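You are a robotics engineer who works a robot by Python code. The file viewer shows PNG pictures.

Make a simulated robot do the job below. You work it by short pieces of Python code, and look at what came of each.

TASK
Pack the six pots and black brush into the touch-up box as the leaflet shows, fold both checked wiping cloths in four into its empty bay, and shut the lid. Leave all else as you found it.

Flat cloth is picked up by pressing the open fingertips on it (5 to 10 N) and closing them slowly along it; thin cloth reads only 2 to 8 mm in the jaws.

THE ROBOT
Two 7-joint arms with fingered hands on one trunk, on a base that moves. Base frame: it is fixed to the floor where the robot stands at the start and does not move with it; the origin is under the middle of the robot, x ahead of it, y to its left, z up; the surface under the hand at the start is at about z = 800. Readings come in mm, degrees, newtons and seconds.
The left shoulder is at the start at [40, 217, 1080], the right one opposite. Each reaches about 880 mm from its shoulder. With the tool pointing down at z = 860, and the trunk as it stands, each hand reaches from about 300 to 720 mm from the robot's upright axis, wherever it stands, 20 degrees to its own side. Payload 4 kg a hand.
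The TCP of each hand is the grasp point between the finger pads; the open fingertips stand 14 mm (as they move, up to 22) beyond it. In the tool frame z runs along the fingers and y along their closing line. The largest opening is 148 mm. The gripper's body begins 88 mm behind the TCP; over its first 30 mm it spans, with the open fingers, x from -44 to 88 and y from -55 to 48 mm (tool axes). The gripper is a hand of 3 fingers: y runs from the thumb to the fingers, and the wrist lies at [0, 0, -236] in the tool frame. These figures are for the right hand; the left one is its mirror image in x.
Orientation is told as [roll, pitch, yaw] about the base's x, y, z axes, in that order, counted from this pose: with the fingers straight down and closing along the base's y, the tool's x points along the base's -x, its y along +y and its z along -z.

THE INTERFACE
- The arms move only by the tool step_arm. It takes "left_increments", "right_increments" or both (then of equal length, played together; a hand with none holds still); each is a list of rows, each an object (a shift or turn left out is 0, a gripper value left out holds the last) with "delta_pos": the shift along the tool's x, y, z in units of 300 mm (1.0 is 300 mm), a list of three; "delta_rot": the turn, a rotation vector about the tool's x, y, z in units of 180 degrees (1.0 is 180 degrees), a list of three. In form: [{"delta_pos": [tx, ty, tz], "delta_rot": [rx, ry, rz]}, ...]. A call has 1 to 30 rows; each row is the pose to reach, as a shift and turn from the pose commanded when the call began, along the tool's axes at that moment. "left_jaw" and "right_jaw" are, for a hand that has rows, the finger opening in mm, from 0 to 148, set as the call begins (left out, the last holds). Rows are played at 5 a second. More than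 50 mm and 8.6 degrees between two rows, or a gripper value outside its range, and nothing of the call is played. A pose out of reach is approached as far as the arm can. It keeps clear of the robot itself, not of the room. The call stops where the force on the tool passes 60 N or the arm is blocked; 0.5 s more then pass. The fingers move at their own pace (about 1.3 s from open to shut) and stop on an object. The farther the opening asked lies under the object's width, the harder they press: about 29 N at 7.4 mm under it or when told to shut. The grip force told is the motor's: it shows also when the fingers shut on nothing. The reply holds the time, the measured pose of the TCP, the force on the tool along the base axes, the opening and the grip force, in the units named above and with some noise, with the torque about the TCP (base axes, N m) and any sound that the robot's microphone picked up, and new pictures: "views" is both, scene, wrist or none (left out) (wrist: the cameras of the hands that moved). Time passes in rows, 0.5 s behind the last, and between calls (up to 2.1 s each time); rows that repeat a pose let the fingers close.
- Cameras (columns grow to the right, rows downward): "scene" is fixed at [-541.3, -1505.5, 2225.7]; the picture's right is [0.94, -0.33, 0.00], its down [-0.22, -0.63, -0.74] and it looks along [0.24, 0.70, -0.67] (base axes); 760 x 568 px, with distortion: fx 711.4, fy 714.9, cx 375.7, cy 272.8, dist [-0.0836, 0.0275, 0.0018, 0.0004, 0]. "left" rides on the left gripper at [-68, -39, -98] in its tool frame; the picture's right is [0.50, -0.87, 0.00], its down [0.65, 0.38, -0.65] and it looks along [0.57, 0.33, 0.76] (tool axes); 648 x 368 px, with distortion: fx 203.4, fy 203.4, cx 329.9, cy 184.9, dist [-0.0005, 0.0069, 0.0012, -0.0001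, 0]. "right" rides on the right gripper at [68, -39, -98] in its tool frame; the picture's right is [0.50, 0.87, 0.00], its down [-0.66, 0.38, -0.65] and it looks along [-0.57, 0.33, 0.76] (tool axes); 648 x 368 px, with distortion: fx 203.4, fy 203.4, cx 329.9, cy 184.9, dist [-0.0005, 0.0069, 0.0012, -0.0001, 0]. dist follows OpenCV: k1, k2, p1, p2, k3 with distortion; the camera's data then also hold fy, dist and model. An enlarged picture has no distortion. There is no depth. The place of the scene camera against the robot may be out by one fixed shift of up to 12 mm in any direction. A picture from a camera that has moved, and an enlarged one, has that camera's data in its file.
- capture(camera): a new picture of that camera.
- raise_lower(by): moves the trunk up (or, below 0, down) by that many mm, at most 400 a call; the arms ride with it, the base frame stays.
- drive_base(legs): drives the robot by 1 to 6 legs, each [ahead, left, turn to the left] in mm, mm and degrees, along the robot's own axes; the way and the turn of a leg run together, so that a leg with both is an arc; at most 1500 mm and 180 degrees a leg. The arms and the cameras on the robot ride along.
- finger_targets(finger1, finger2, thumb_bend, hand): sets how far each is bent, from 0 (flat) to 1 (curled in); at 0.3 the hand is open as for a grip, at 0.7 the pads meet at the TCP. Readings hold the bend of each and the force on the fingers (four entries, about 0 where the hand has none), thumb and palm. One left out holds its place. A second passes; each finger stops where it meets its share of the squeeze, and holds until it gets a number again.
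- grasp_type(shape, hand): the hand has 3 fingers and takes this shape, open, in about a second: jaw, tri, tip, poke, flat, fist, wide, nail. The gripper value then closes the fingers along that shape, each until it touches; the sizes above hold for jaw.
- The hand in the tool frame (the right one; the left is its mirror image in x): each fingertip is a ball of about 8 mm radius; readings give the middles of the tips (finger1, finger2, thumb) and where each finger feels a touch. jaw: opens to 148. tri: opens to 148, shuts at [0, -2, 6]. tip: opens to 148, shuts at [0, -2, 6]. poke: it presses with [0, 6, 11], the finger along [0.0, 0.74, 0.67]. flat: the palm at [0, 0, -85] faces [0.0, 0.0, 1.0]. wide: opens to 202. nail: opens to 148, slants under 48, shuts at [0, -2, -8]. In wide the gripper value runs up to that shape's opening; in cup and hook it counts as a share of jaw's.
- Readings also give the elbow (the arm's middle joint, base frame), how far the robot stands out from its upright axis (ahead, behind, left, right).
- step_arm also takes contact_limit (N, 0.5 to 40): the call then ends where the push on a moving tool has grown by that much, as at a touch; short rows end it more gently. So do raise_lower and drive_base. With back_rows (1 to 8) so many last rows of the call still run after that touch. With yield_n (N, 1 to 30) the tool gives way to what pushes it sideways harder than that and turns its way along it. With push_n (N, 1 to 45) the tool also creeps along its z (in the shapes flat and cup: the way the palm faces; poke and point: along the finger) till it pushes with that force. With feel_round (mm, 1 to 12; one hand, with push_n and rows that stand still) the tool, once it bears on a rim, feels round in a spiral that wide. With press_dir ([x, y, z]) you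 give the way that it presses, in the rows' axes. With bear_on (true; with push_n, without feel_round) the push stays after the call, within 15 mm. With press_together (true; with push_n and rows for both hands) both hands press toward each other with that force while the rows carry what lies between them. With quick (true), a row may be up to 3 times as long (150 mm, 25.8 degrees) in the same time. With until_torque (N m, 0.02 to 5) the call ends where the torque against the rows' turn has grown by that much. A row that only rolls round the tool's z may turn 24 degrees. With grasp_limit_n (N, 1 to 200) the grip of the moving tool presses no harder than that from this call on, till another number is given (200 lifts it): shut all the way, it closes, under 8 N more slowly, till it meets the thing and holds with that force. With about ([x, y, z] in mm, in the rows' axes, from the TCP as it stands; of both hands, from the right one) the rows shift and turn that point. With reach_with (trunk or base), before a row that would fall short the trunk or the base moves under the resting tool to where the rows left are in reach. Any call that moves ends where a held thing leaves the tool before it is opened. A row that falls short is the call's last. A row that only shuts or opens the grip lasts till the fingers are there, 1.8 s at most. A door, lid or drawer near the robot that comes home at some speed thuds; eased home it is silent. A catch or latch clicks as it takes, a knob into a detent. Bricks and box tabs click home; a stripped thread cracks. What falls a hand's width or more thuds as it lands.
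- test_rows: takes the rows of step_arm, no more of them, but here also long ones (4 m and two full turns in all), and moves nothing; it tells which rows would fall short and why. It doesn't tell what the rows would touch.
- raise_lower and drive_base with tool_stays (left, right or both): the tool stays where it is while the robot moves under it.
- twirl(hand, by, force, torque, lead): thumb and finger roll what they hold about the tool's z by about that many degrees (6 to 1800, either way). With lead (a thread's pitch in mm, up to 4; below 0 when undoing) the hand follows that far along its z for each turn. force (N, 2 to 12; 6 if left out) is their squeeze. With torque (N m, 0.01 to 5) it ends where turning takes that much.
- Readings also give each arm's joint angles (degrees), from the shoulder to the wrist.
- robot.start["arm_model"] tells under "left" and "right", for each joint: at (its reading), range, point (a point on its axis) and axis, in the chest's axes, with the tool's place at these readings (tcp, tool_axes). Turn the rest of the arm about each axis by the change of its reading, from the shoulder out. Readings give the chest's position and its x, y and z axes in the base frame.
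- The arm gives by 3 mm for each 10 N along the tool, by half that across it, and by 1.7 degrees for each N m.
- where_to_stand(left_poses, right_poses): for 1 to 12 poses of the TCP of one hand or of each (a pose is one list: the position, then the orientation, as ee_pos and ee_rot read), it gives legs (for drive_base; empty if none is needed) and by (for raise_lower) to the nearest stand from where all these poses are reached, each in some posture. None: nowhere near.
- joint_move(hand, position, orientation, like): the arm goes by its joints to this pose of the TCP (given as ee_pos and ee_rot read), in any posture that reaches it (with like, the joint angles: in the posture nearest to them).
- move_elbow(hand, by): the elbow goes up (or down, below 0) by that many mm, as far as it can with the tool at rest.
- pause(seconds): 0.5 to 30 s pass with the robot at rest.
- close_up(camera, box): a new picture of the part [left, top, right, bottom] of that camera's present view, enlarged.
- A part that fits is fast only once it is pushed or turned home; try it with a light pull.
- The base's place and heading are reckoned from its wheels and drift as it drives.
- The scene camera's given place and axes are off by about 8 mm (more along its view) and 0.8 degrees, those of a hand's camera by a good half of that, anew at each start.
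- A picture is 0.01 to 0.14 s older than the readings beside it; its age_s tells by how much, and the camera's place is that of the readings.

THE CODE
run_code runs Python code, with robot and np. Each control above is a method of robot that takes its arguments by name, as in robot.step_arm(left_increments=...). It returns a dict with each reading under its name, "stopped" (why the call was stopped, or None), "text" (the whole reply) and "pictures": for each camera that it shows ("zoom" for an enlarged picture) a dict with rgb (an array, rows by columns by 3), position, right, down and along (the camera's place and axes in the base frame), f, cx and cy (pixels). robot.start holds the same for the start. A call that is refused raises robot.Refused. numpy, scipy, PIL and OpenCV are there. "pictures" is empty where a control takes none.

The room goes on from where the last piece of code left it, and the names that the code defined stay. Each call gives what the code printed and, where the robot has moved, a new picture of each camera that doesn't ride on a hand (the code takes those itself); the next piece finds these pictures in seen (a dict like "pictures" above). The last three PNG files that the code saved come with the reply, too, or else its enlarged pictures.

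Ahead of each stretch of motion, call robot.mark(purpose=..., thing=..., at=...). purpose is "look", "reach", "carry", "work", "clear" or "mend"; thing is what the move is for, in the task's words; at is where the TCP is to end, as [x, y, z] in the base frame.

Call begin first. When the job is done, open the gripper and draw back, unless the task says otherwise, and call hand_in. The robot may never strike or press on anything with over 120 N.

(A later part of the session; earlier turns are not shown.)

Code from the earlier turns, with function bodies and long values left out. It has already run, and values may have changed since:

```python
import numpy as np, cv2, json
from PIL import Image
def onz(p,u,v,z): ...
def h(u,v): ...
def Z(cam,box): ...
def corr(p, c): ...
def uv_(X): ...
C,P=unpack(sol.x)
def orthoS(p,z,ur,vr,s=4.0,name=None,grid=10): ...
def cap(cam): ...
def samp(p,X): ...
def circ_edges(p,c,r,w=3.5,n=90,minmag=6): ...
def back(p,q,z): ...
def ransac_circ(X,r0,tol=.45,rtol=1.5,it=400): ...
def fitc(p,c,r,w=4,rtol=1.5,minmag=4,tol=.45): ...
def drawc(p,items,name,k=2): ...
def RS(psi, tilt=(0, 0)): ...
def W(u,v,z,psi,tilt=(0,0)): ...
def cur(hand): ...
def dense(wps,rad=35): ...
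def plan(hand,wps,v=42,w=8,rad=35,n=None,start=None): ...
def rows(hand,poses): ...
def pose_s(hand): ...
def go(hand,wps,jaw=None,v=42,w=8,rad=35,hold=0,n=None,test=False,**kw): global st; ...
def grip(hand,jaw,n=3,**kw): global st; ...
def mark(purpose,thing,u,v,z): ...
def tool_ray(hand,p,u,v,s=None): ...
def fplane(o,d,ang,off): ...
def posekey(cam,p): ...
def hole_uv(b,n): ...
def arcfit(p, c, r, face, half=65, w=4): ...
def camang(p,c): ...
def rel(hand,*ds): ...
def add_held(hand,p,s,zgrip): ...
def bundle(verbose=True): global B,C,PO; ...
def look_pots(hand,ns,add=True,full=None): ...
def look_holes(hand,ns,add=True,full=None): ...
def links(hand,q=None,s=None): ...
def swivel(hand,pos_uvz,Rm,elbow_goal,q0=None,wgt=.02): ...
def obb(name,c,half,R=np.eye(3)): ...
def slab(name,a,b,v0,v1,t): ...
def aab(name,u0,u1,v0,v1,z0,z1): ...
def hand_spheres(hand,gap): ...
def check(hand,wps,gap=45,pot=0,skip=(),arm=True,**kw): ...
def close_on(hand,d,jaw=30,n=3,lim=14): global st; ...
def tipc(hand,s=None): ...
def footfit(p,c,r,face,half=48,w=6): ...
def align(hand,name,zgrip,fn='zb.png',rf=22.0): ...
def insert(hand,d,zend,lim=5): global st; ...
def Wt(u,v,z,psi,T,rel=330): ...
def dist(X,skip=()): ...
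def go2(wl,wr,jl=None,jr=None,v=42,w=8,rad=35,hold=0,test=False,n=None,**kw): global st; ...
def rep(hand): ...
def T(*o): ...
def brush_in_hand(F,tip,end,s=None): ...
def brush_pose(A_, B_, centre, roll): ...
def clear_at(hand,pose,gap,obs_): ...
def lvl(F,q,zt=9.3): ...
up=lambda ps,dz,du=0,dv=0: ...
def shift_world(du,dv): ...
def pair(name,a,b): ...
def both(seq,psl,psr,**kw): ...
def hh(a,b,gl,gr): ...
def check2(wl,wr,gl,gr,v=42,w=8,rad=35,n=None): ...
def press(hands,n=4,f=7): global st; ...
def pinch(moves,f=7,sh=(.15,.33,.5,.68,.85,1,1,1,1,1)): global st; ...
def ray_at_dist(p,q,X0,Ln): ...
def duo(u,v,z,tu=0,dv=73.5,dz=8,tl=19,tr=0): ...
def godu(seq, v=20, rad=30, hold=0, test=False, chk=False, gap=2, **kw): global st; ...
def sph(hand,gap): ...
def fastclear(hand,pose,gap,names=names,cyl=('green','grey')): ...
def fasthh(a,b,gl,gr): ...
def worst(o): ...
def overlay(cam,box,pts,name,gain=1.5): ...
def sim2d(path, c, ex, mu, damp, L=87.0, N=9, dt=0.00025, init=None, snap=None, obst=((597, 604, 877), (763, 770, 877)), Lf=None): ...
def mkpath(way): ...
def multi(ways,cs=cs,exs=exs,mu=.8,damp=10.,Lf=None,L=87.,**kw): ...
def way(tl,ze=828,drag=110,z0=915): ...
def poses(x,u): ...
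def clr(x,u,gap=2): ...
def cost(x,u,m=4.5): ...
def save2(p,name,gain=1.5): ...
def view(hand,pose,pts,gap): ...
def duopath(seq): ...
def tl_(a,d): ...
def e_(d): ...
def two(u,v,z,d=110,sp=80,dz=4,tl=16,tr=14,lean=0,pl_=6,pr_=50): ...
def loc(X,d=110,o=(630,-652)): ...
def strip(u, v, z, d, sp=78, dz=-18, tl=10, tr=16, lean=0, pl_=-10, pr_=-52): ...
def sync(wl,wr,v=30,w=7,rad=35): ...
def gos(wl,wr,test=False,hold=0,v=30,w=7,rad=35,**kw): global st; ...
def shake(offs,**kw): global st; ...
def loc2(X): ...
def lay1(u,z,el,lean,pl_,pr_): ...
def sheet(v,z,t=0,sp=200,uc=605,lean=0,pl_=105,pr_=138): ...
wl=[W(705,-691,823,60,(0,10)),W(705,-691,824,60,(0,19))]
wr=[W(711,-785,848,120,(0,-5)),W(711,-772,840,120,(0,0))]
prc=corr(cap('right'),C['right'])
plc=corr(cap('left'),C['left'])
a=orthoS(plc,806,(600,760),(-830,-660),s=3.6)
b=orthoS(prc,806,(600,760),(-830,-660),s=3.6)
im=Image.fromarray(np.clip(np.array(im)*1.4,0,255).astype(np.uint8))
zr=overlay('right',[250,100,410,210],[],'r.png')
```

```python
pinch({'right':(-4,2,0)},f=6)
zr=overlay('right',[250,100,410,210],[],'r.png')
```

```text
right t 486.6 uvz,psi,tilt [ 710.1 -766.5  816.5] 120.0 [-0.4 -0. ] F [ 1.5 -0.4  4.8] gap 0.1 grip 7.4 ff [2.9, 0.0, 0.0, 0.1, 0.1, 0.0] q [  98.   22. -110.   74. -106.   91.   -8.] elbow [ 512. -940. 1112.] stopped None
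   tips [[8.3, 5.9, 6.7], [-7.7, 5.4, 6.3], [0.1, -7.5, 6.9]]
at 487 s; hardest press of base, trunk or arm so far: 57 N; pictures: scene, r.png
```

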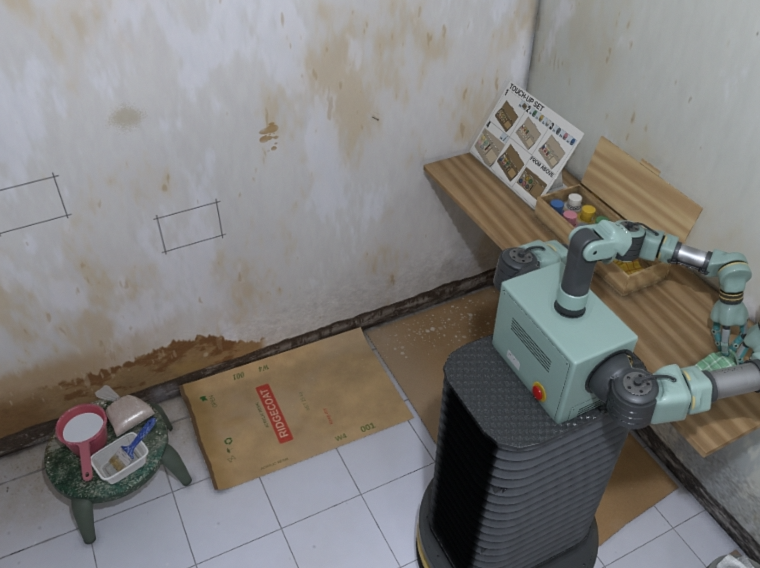

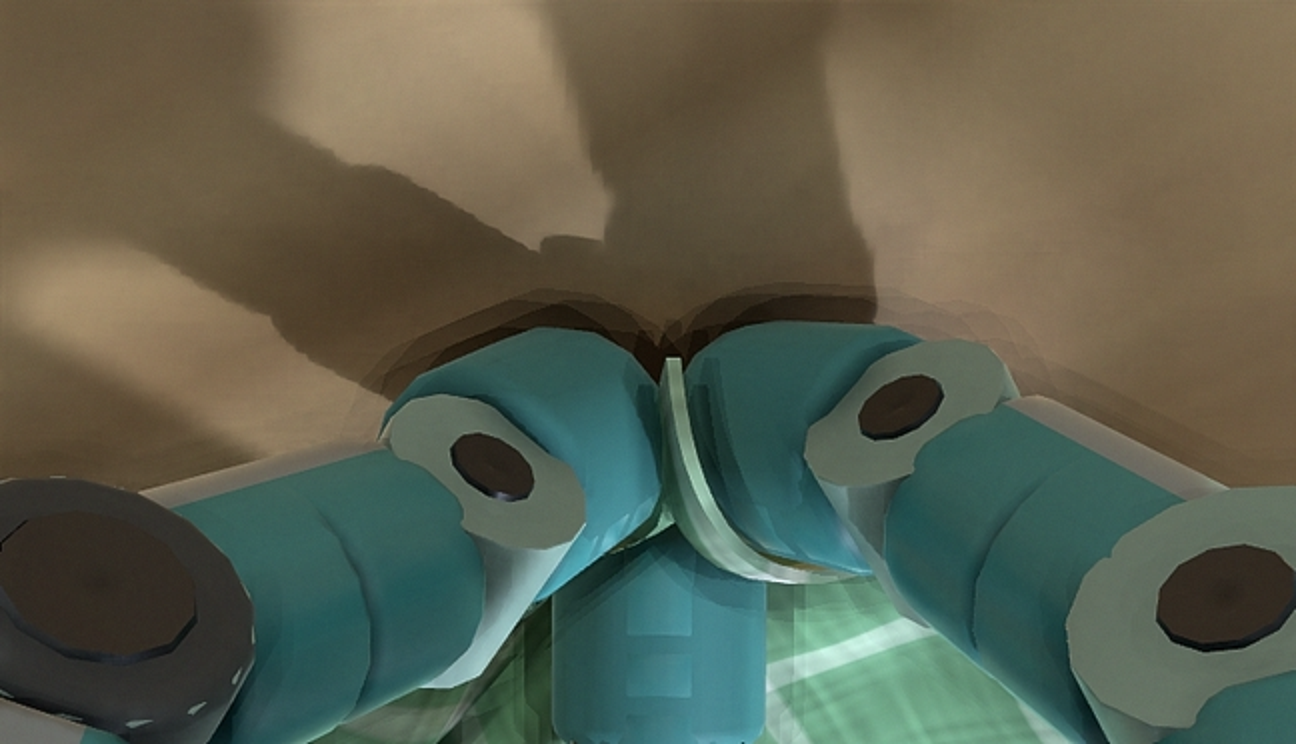

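```python
mark('work','green checked wiping cloth',516,-785,824)
wl=[W(701,-691,835,60,(0,16)),W(686,-690,862,60,(-3,13))]; wr=[W(704,-767,834,120,(0,-3)),W(686,-768,862,120,(-3,-6))]
gos(wl,wr,test=True,v=16,rad=15)
gos(wl,wr,v=16,rad=15)
zr=overlay('right',[230,70,450,290],[],'r.png'); zl=overlay('left',[220,70,440,290],[],'l.png')
```

```text
6 hh [14, 14, 15, 16, 17, 17] sp [75, 76, 77, 77, 78, 78]
every row is in reach
left t 488.4 uvz,psi,tilt [ 687.2 -689.6  860.3] 60.1 [-3.1 12.8] F [-0.1  0.1  1. ] gap 0.0 grip 7.7 ff [0.1, 0.1, 0.0, 0.1, 0.1, 0.0] q [  91.    6.  -88.   71. -115.   94.    7.] elbow [ 534. -388. 1079.] stopped None
right t 488.4 uvz,psi,tilt [ 686.3 -769.1  859.6] 119.7 [-2.6 -6.2] F [0.7 0.5 0.4] gap 0.1 grip 7.8 ff [0.0, 0.0, 0.0, 0.0, 0.0, 0.0] q [ 101.   30. -105.   86. -105.   90.   -3.] elbow [ 487. -986. 1132.] stopped None
at 489 s; hardest press of base, trunk or arm so far: 57 N; pictures: scene, r.png, l.png
```

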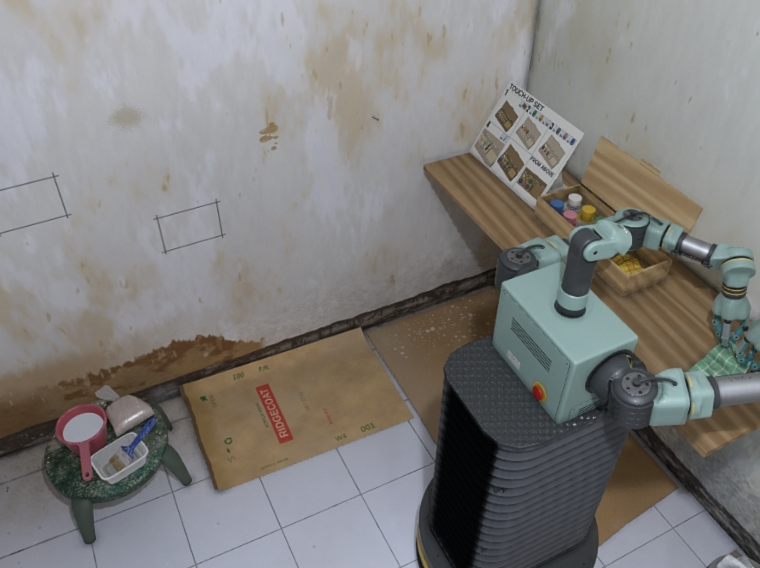

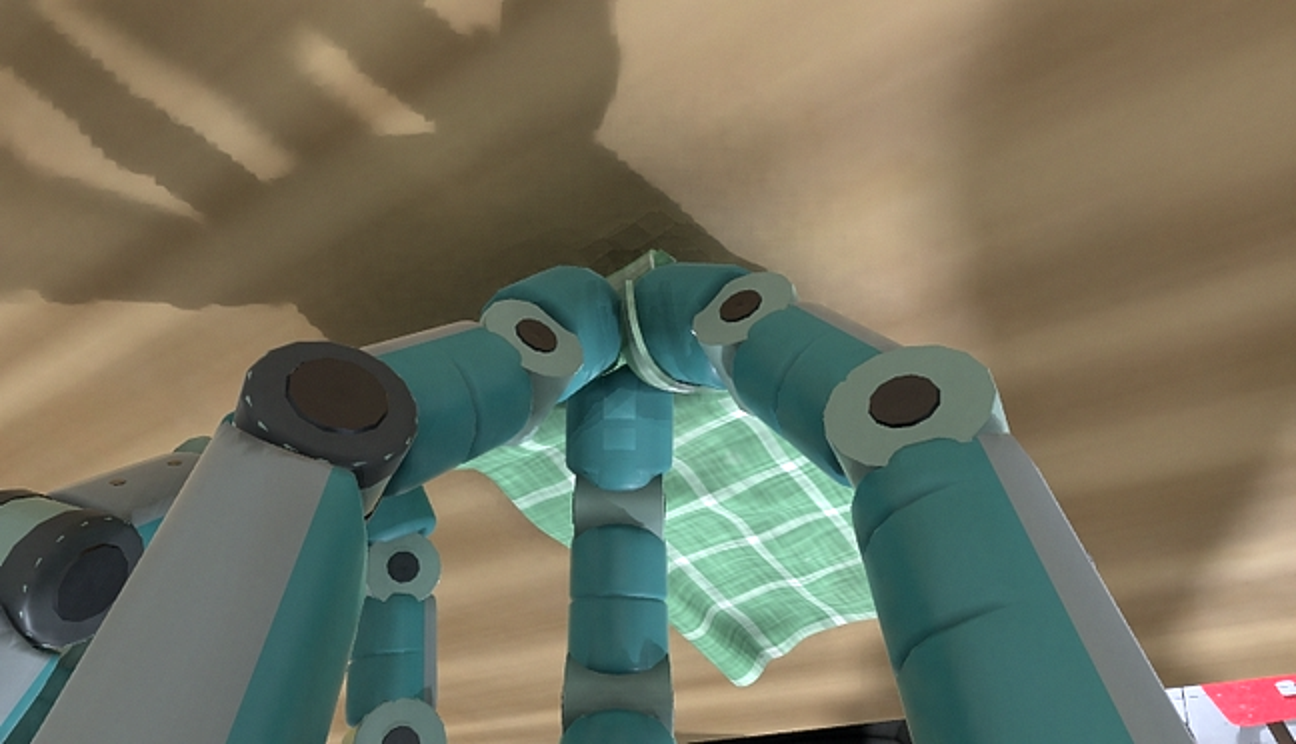

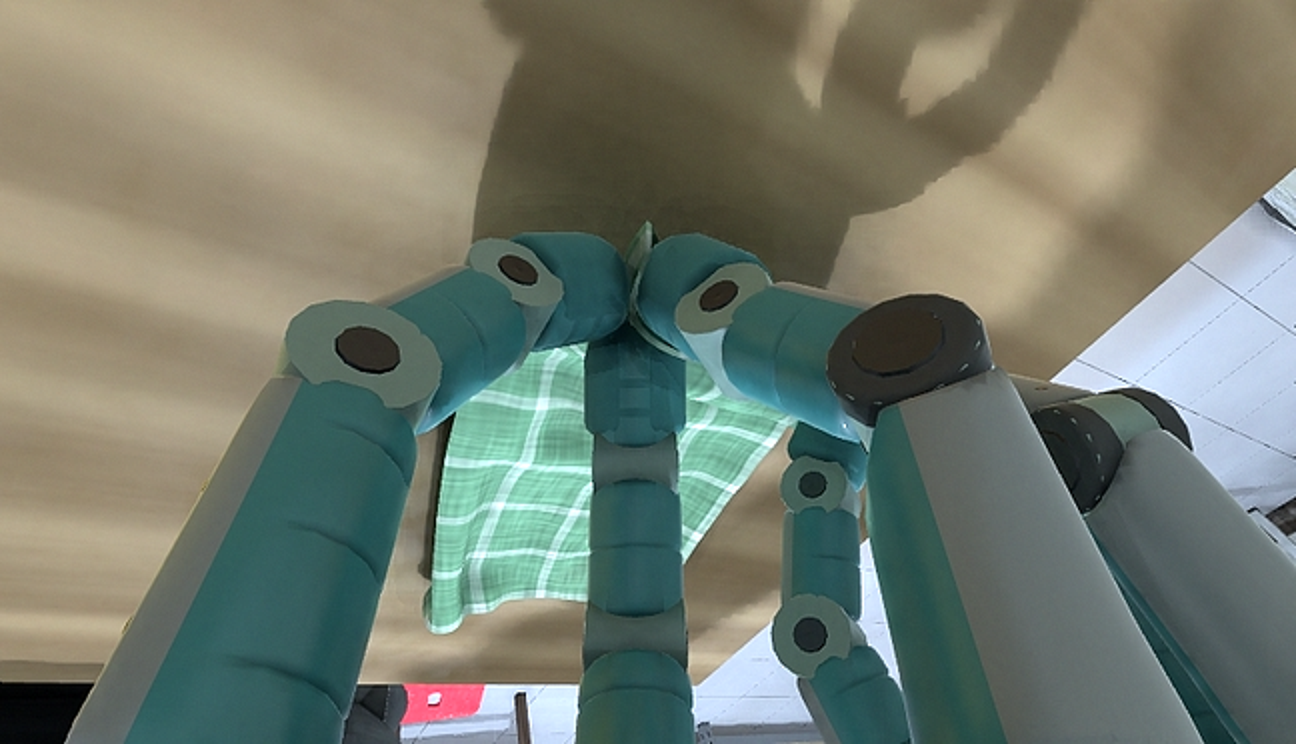

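```python
for q in [(655,252)]: print(q,[uv_(onz(zr,*h(*q),z)).round(1) for z in (803,815,830,845,855)])
z2=overlay('right',[290,120,390,185],[],'r.png',gain=2.0)
pl=cap('left'); pr=cap('right'); save2(pl,'l.png'); 
s=Z('scene',[670,310,760,400]); save2(s,'s.png',gain=1.4)
```

```text
(655, 252) [array([ 678.5, -765.5,  803. ]), array([ 684. , -769.5,  815. ]), array([ 691. , -774.6,  830. ]), array([ 698. , -779.6,  845. ]), array([ 702.6, -783. ,  855. ])]
at 493 s; hardest press of base, trunk or arm so far: 57 N; pictures: r.png, l.png, s.png
```

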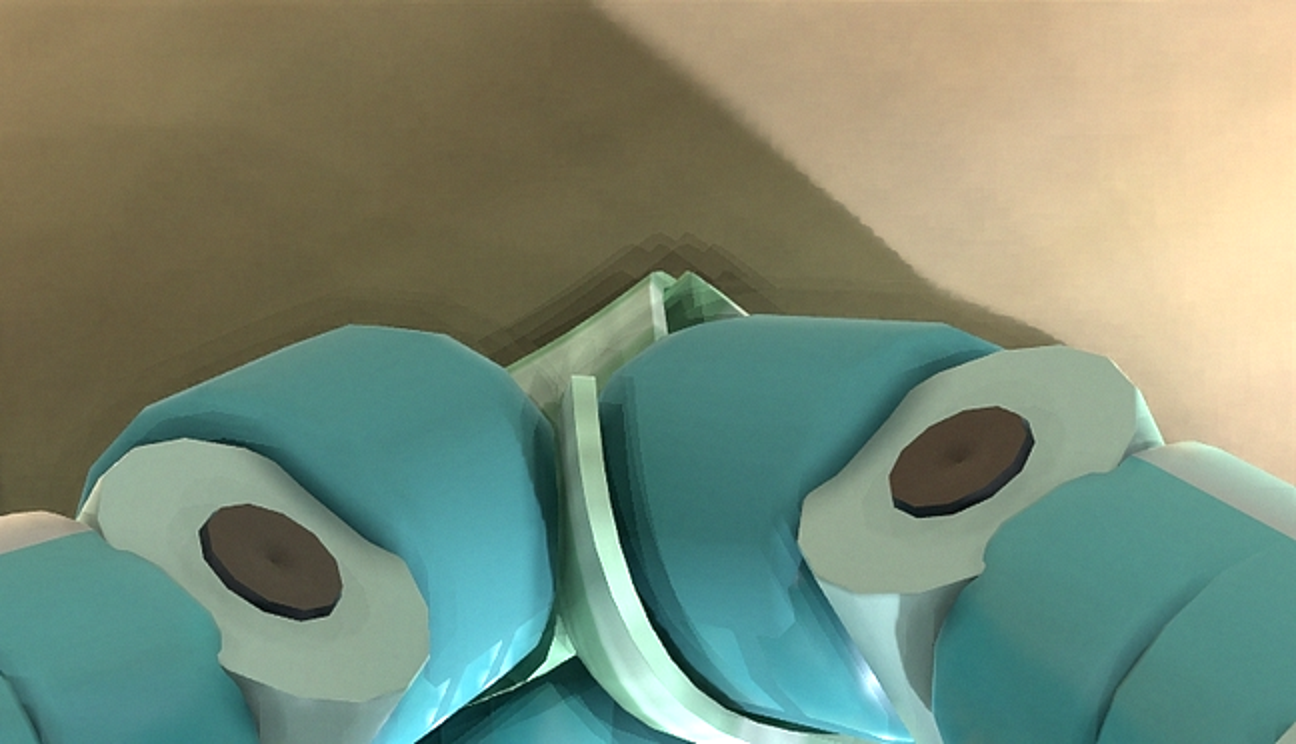

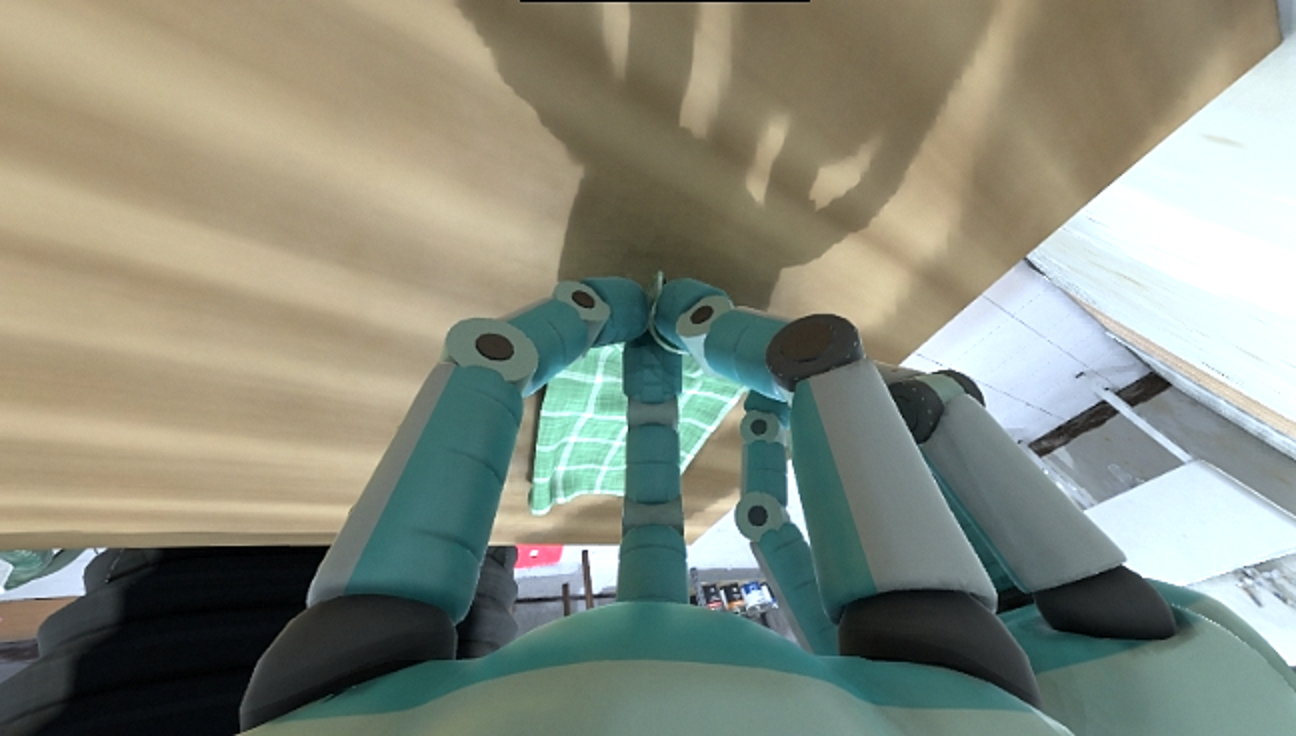

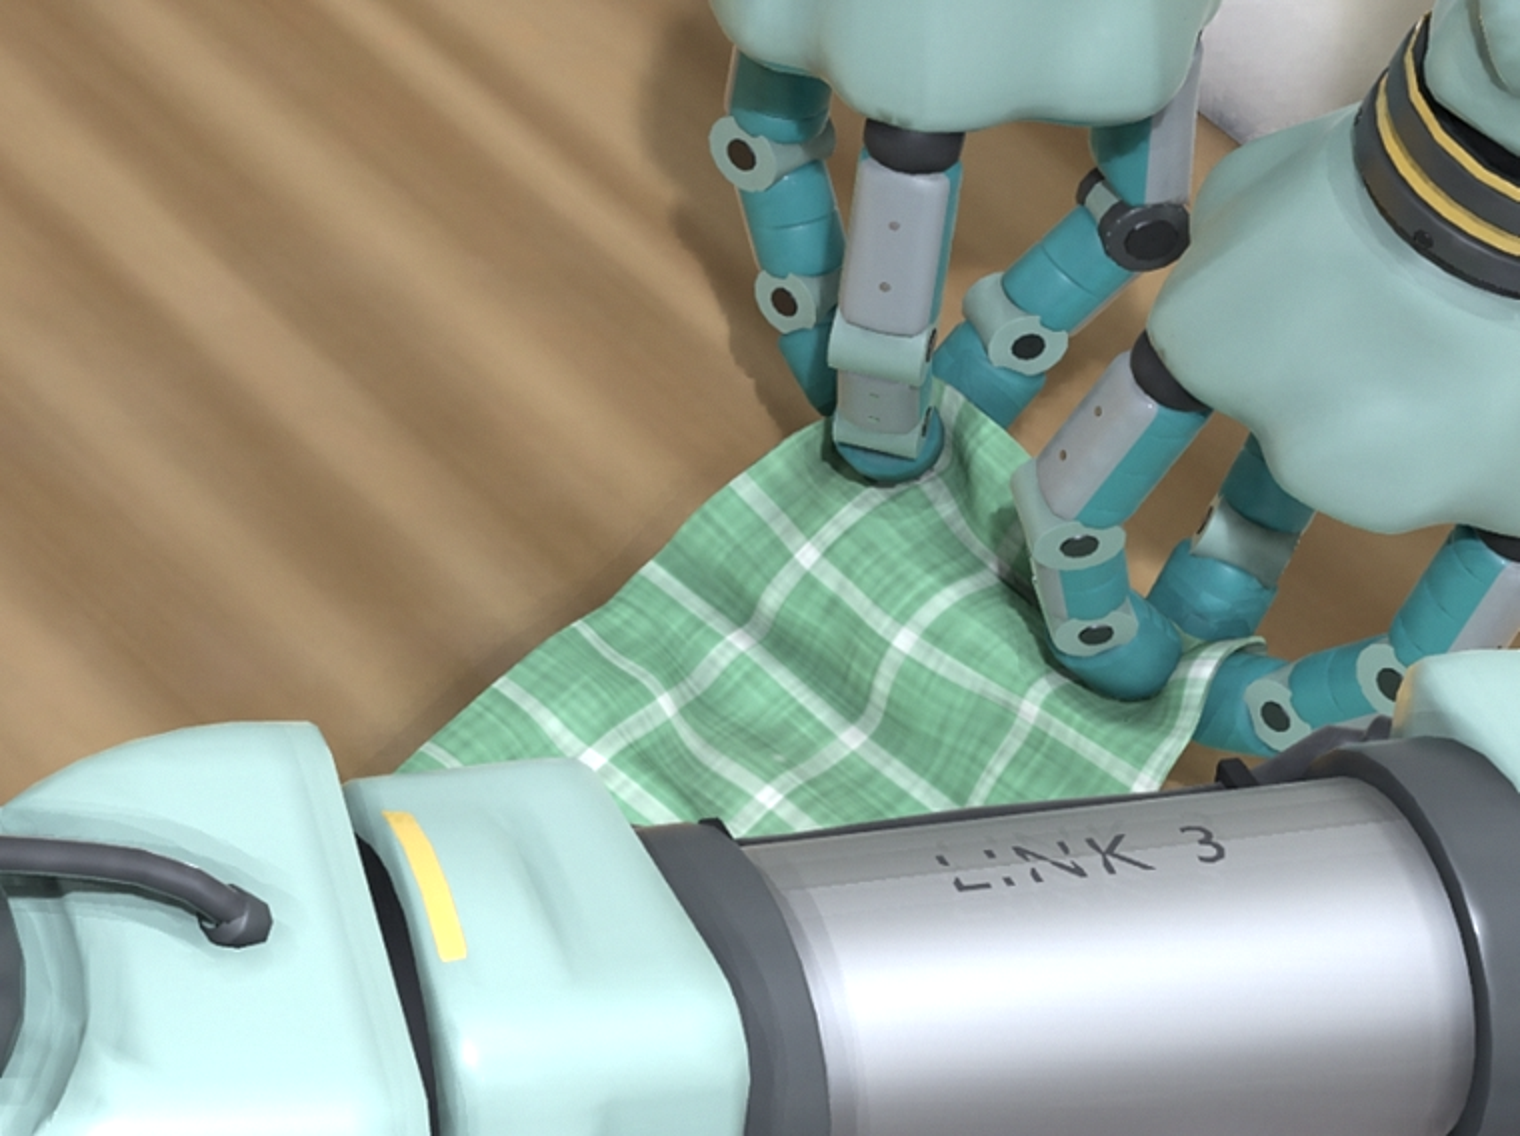

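```python
wl=[W(660,-691,880,60,(-5,13)),W(630,-693,888,60,(-7,13))]; wr=[W(660,-769,880,120,(-5,-6)),W(630,-771,888,120,(-7,-6))]
gos(wl,wr,v=16,rad=15)
zr=overlay('right',[230,40,450,260],[],'r.png',gain=1.8); zl=overlay('left',[220,40,440,260],[],'l.png')
```

```text
left t 496.6 uvz,psi,tilt [ 629.9 -693.2  888.4] 59.9 [-6.7 13.2] F [-0.4 -0.  -0.3] gap 0.0 grip 7.3 ff [0.0, 0.0, 0.0, 0.0, 0.0, 0.1] q [  93.   10.  -87.   91. -119.   94.   23.] elbow [ 529. -362. 1096.] stopped None
right t 496.6 uvz,psi,tilt [ 628.9 -770.1  888.3] 120.3 [-6.9 -5.7] F [-0.3 -0.3  0.2] gap 0.1 grip 7.7 ff [0.0, 0.0, 0.1, 0.0, 0.1, 0.0] q [ 106.   37. -104.  105. -109.   90.   10.] elbow [  461. -1025.  1148.] stopped None
at 497 s; hardest press of base, trunk or arm so far: 57 N; pictures: scene, r.png, l.png
```

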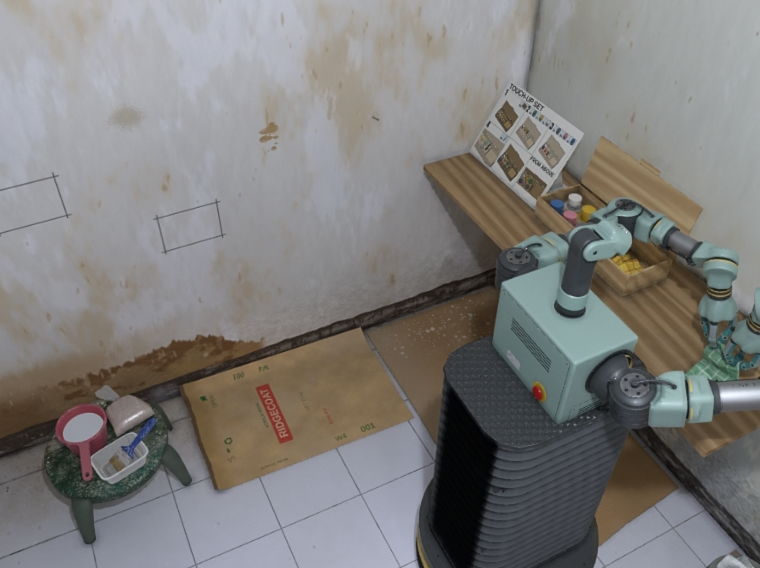

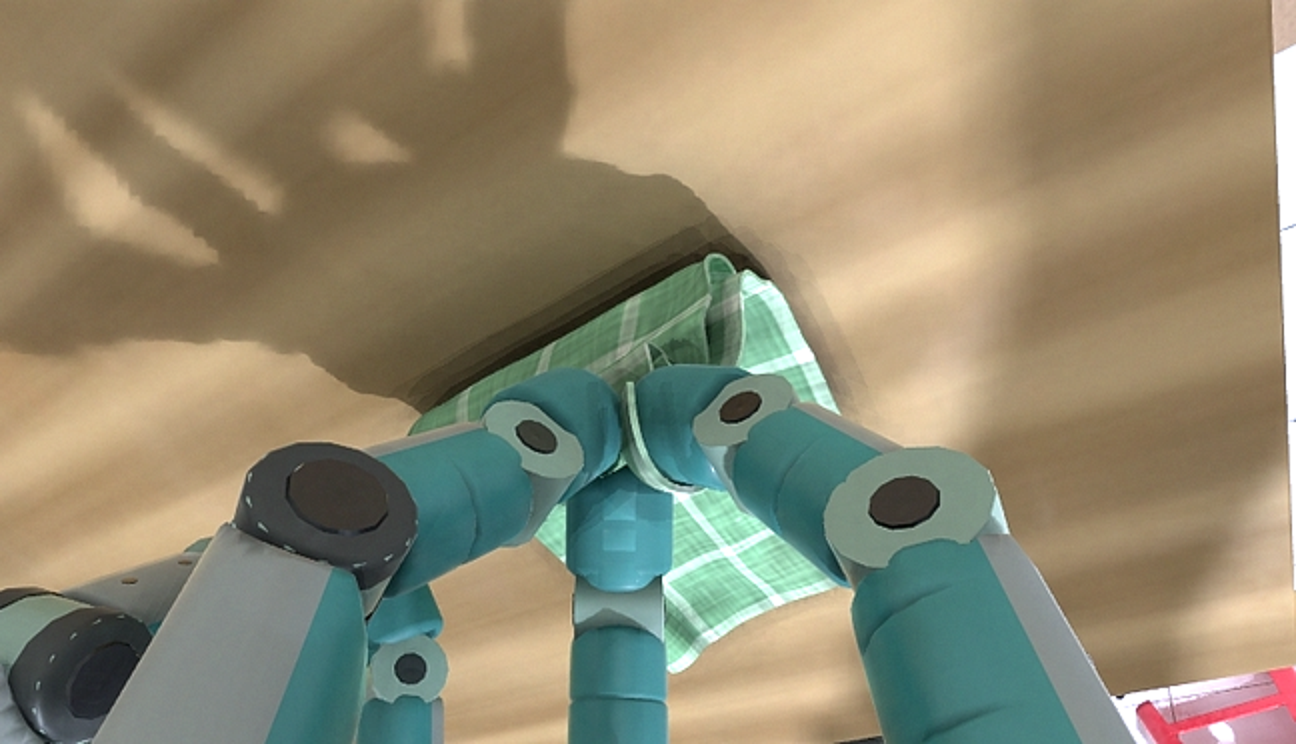

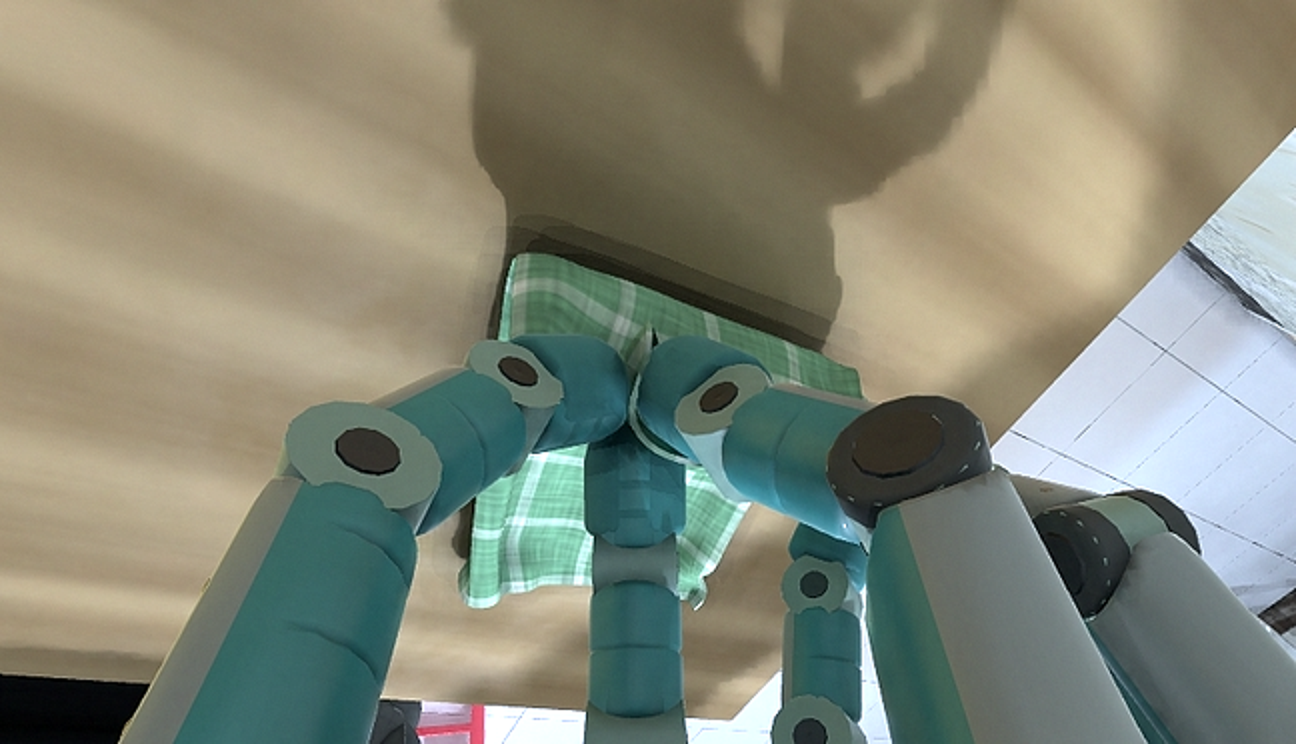

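```python
wl=[W(585,-700,884,60,(-11,13)),W(545,-707,862,60,(-15,13)),W(528,-711,845,60,(-17,13))]; wr=[W(587,-778,884,120,(-11,-6)),W(549,-785,862,120,(-15,-6)),W(533,-789,845,120,(-17,-6))]
gos(wl,wr,test=True,v=18,rad=20)
gos(wl,wr,v=18,rad=20)
pl=cap('left'); pr=cap('right'); prc=corr(pr,C['right']); plc=corr(pl,C['left'])
a=orthoS(plc,806,(460,660),(-840,-660),s=3.5); b=orthoS(prc,806,(460,660),(-840,-660),s=3.5)
im=Image.new('RGB',(a.width*2,a.height)); im.paste(a,(0,0)); im.paste(b,(a.width,0)); im=Image.fromarray(np.clip(np.array(im)*1.4,0,255).astype(np.uint8)); im.save('o.png')
zr=overlay('right',[230,0,470,240],[],'r.png',gain=1.7); zl=overlay('left',[210,0,450,240],[],'l.png')
```

```text
9 hh [16, 16, 17, 17, 17, 17, 17, 17, 16] sp [77, 77, 78, 78, 78, 78, 78, 78, 78]
every row is in reach
left t 502.4 uvz,psi,tilt [ 528.5 -710.3  845. ] 60.3 [-16.6  12.3] F [ 0.6 -0.2  0.9] gap 0.0 grip 8.2 ff [0.0, 0.1, 0.0, 0.1, 0.0, 0.0] q [  91.    7.  -92.  117. -141.   98.   53.] elbow [ 533. -379. 1076.] stopped None
right t 502.4 uvz,psi,tilt [ 533.9 -788.4  843.5] 119.7 [-16.4  -5.9] F [0.6 0.3 0.3] gap 0.1 grip 7.7 ff [0.1, 0.0, 0.0, 0.0, 0.1, 0.0] q [ 102.   47. -106.  136. -132.   88.   37.] elbow [  432. -1073.  1120.] stopped None
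at 502 s; hardest press of base, trunk or arm so far: 57 N; pictures: scene, o.png, r.png, l.png
```

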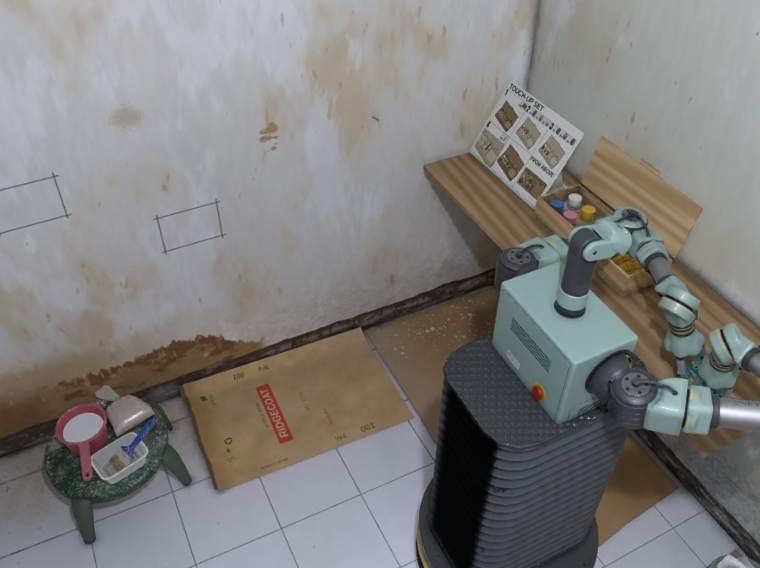

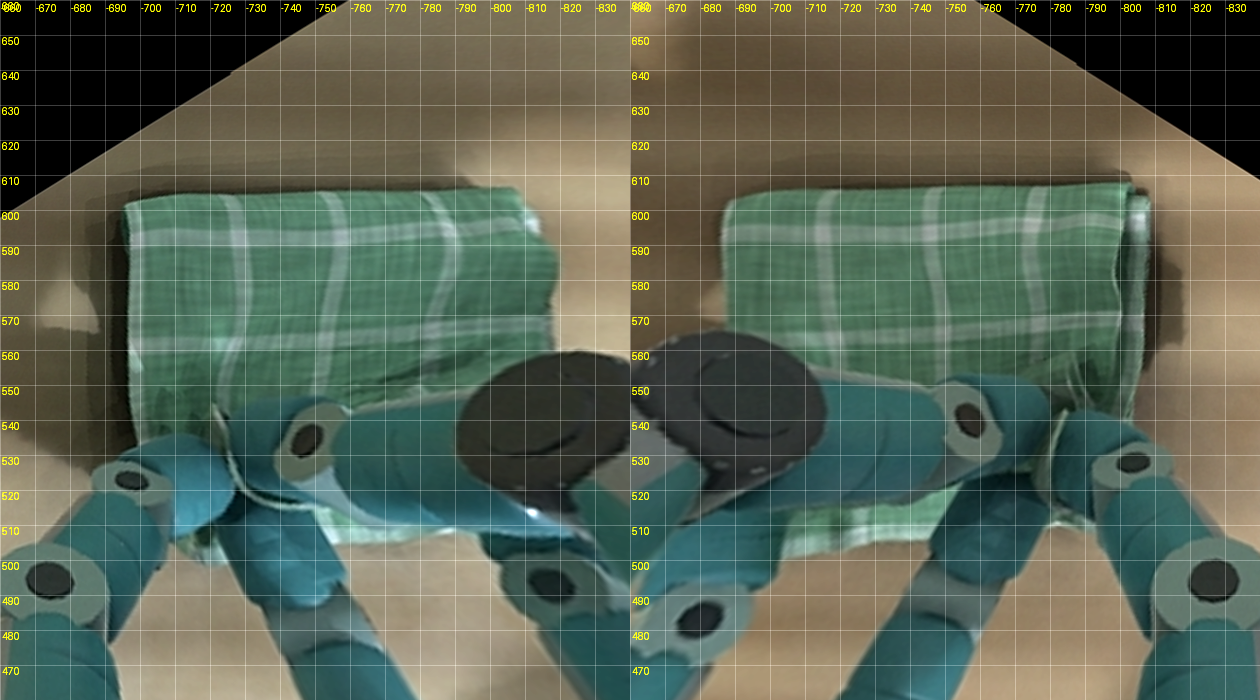

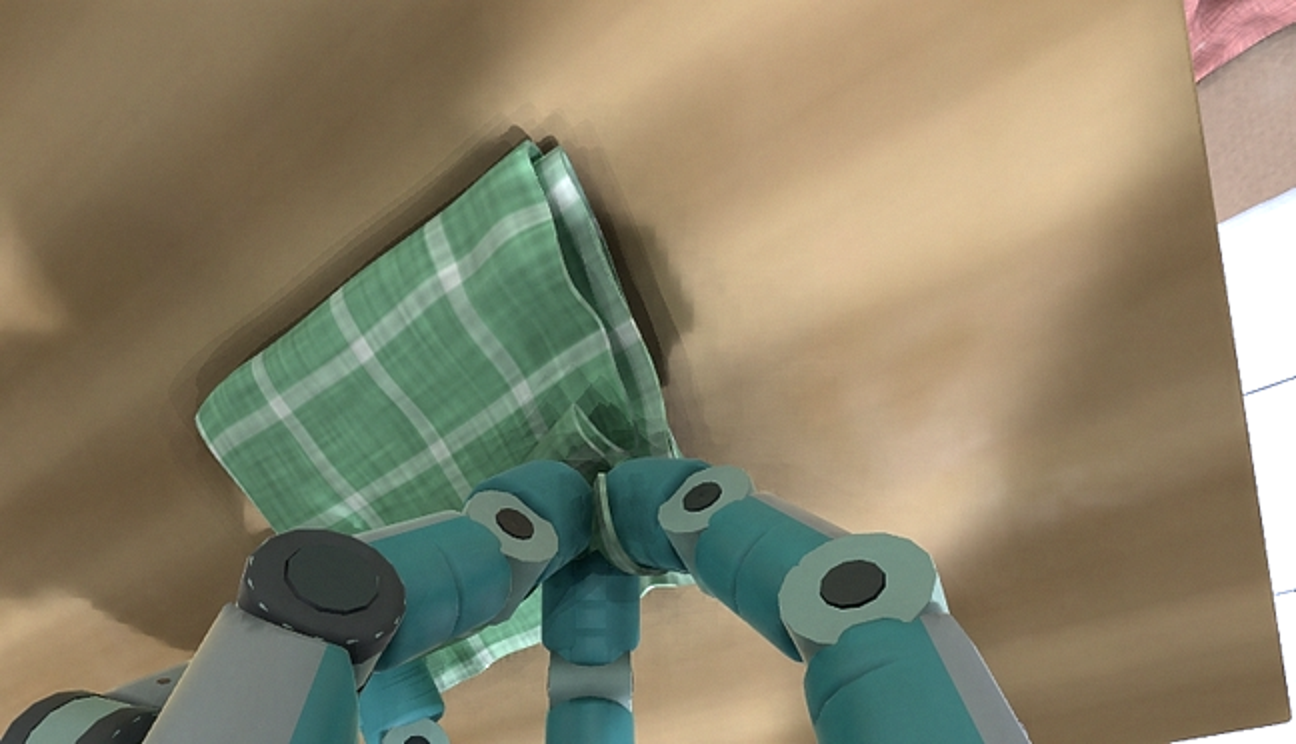

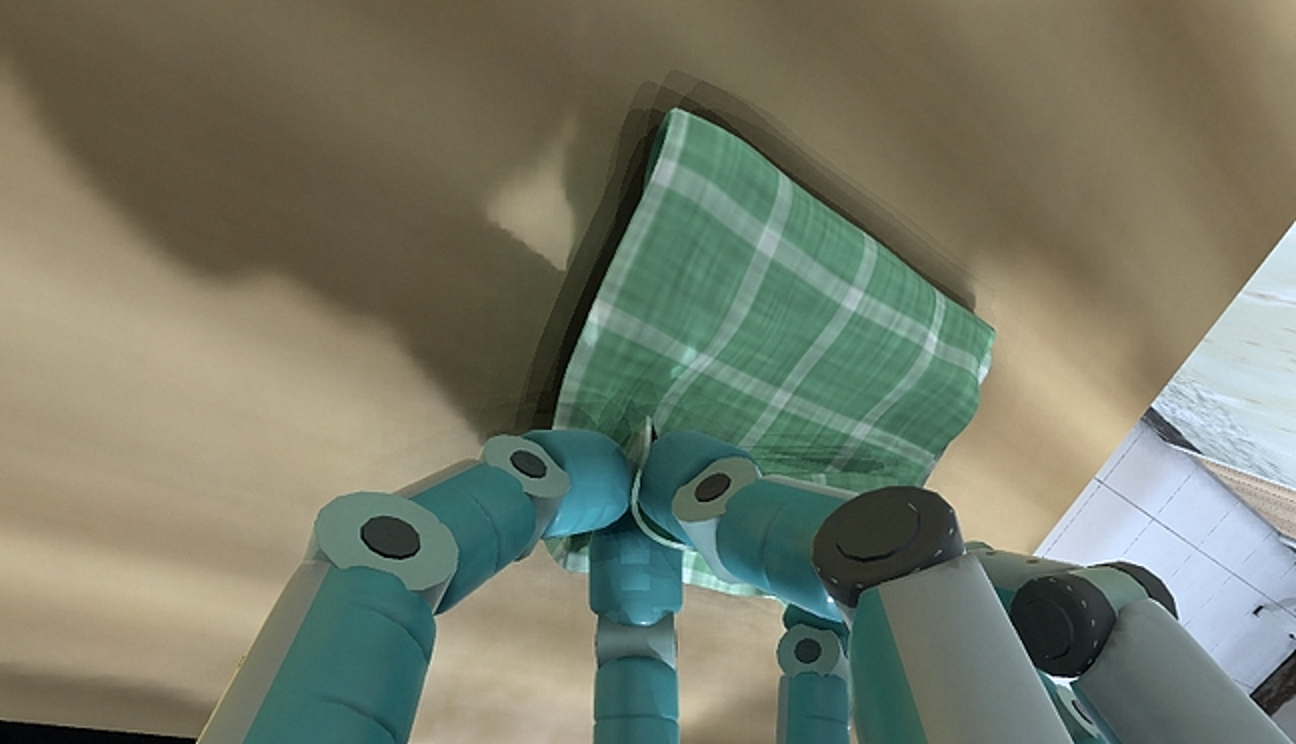

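```python
rep('left'); rep('right')
zr=overlay('right',[230,0,470,240],[],'r.png',gain=1.7); zl=overlay('left',[210,0,450,240],[],'l.png')
print('s2 near',T((zl,(853,297)),(zr,(360,348))),'s2 far',T((zl,(782,397)),(zr,(440,450))))
print('s1 near',T((zl,(768,238)),(zr,(280,407))),'s1 far',T((zl,(700,362)),(zr,(352,502))))
print('s3 near',T((zl,(932,343)),(zr,(449,274))),'s3 far',T((zl,(860,430)),(zr,(524,392))))
print('crease ends',T((zl,(677,109)),(zr,(196,417))),T((zl,(994,330)),(zr,(528,140))))
for q in [(572,571),(690,583),(770,597)]: print('L',q,[uv_(onz(zl,*h(*q),z)).round() for z in (805,815)])
for q in [(442,688),(520,652),(650,591),(690,585)]: print('R',q,[uv_(onz(zr,*h(*q),z)).round() for z in (805,815)])
```

```text
left t 502.4 uvz,psi,tilt [ 528.5 -710.3  845. ] 60.3 [-16.6  12.3] F [ 0.6 -0.2  0.9] gap 0.0 grip 8.2 ff [0.0, 0.1, 0.0, 0.1, 0.0, 0.0] q [  91.    7.  -92.  117. -141.   98.   53.] elbow [ 533. -379. 1076.] stopped None
right t 502.4 uvz,psi,tilt [ 533.9 -788.4  843.5] 119.7 [-16.4  -5.9] F [0.6 0.3 0.3] gap 0.1 grip 7.7 ff [0.1, 0.0, 0.0, 0.0, 0.1, 0.0] q [ 102.   47. -106.  136. -132.   88.   37.] elbow [  432. -1073.  1120.] stopped None
s2 near (array([ 591.8, -751.1,  814.5]), [0.8, 0.8]) s2 far (array([ 564.2, -751.4,  808.8]), [0.7, 0.7])
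s1 near (array([ 591.2, -723.1,  815. ]), [0.5, 0.5]) s1 far (array([ 563., -723.,  813.]), [1.1, 1.1])
s3 near (array([ 593.6, -779.4,  816. ]), [1.0, 1.0]) s3 far (array([ 566.5, -779. ,  810.5]), [0.9, 0.9])
crease ends (array([ 600.9, -694.8,  811.2]), [0.4, 0.4]) (array([ 606.3, -803.8,  808.7]), [0.7, 0.7])
L (572, 571) [array([ 498., -721.,  805.]), array([ 502., -716.,  815.])]
L (690, 583) [array([ 504., -758.,  805.]), array([ 509., -751.,  815.])]
L (770, 597) [array([ 508., -789.,  805.]), array([ 512., -780.,  815.])]
R (442, 688) [array([ 501., -704.,  805.]), array([ 506., -714.,  815.])]
R (520, 652) [array([ 504., -736.,  805.]), array([ 509., -743.,  815.])]
R (650, 591) [array([ 509., -781.,  805.]), array([ 513., -785.,  815.])]
R (690, 585) [array([ 507., -791.,  805.]), array([ 512., -794.,  815.])]
at 502 s; hardest press of base, trunk or arm so far: 57 N; pictures: r.png, l.png
```

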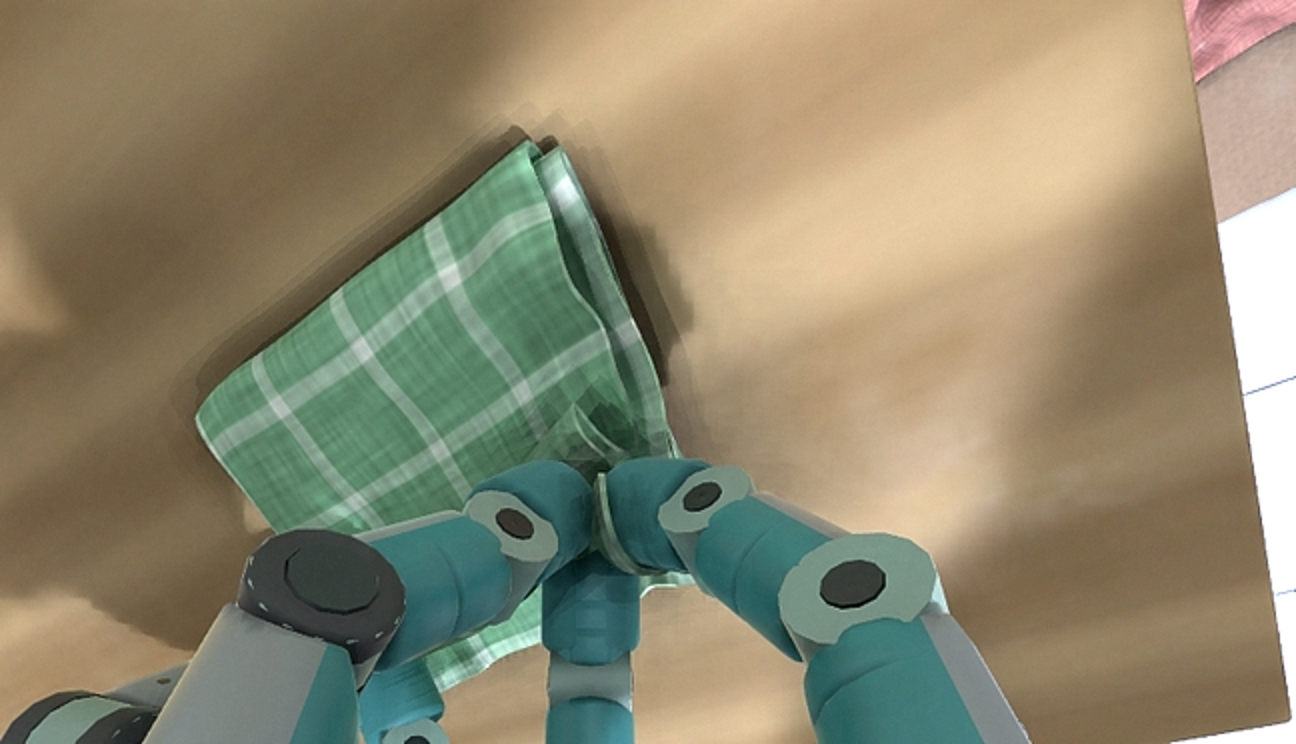

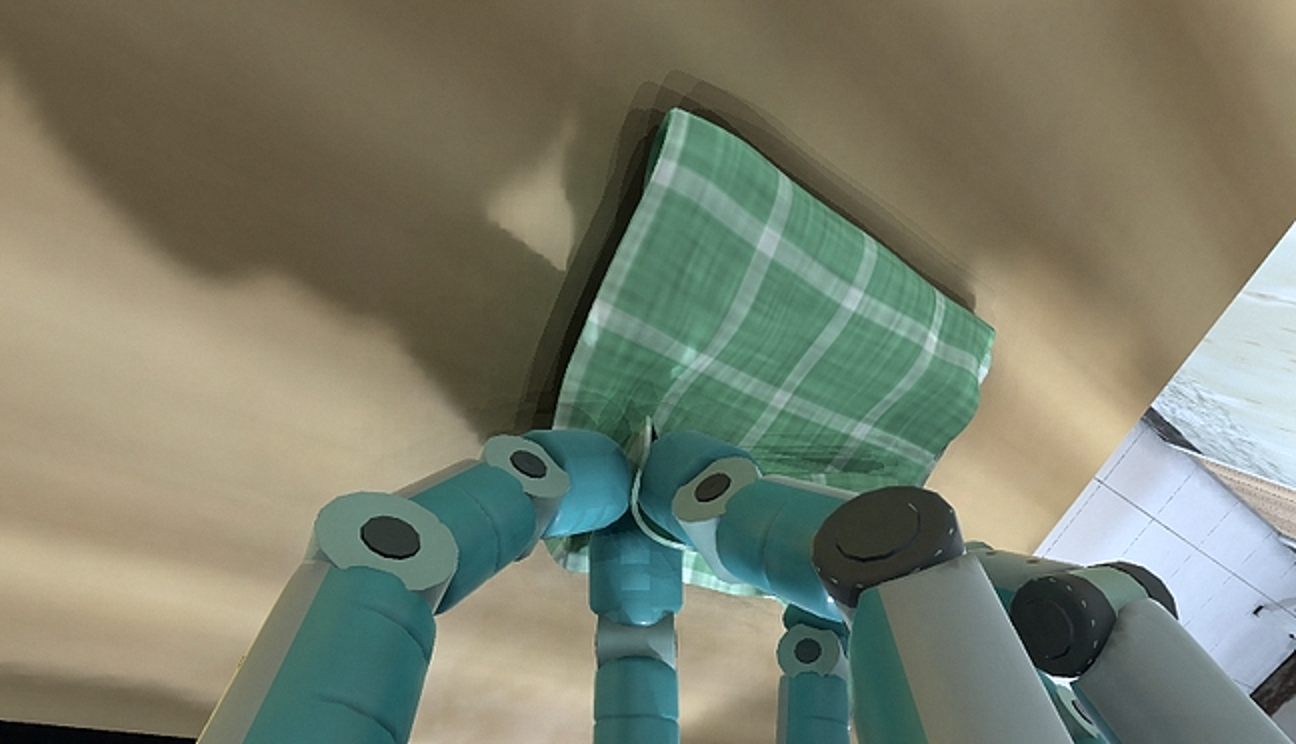

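```python
mark('mend','green checked wiping cloth',635,-778,866)
wl=[W(570,-706,868,60,(-13,13)),W(635,-698,866,60,(-8,13))]; wr=[W(574,-784,868,120,(-13,-6)),W(637,-776,866,120,(-8,-6))]
gos(wl,wr,v=18,rad=25)
zr=overlay('right',[230,40,470,280],[],'r.png',gain=1.7); zl=overlay('left',[210,40,450,280],[],'l.png')
pl=cap('left'); pr=cap('right'); prc=corr(pr,C['right']); plc=corr(pl,C['left'])
a=orthoS(plc,808,(470,680),(-840,-660),s=3.5); b=orthoS(prc,808,(470,680),(-840,-660),s=3.5)
im=Image.new('RGB',(a.width*2,a.height)); im.paste(a,(0,0)); im.paste(b,(a.width,0)); im=Image.fromarray(np.clip(np.array(im)*1.4,0,255).astype(np.uint8)); im.save('o.png')
```

```text
left t 504.6 uvz,psi,tilt [ 635.4 -699.8  866.7] 59.6 [-8.2 13. ] F [ 0.1  0.1 -0.4] gap 0.0 grip 7.6 ff [0.0, 0.0, 0.0, 0.1, 0.1, 0.1] q [  91.    9.  -88.   90. -122.   92.   24.] elbow [ 532. -362. 1081.] stopped None
right t 504.6 uvz,psi,tilt [ 637.4 -774.4  867.3] 120.3 [-8.4 -6.1] F [ 0.1 -0.5 -0.1] gap 0.1 grip 7.3 ff [0.0, 0.0, 0.0, 0.0, 0.0, 0.1] q [ 103.   38. -105.  106. -112.   86.   11.] elbow [  464. -1029.  1136.] stopped None
at 506 s; hardest press of base, trunk or arm so far: 57 N; pictures: scene, r.png, l.png, o.png
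```

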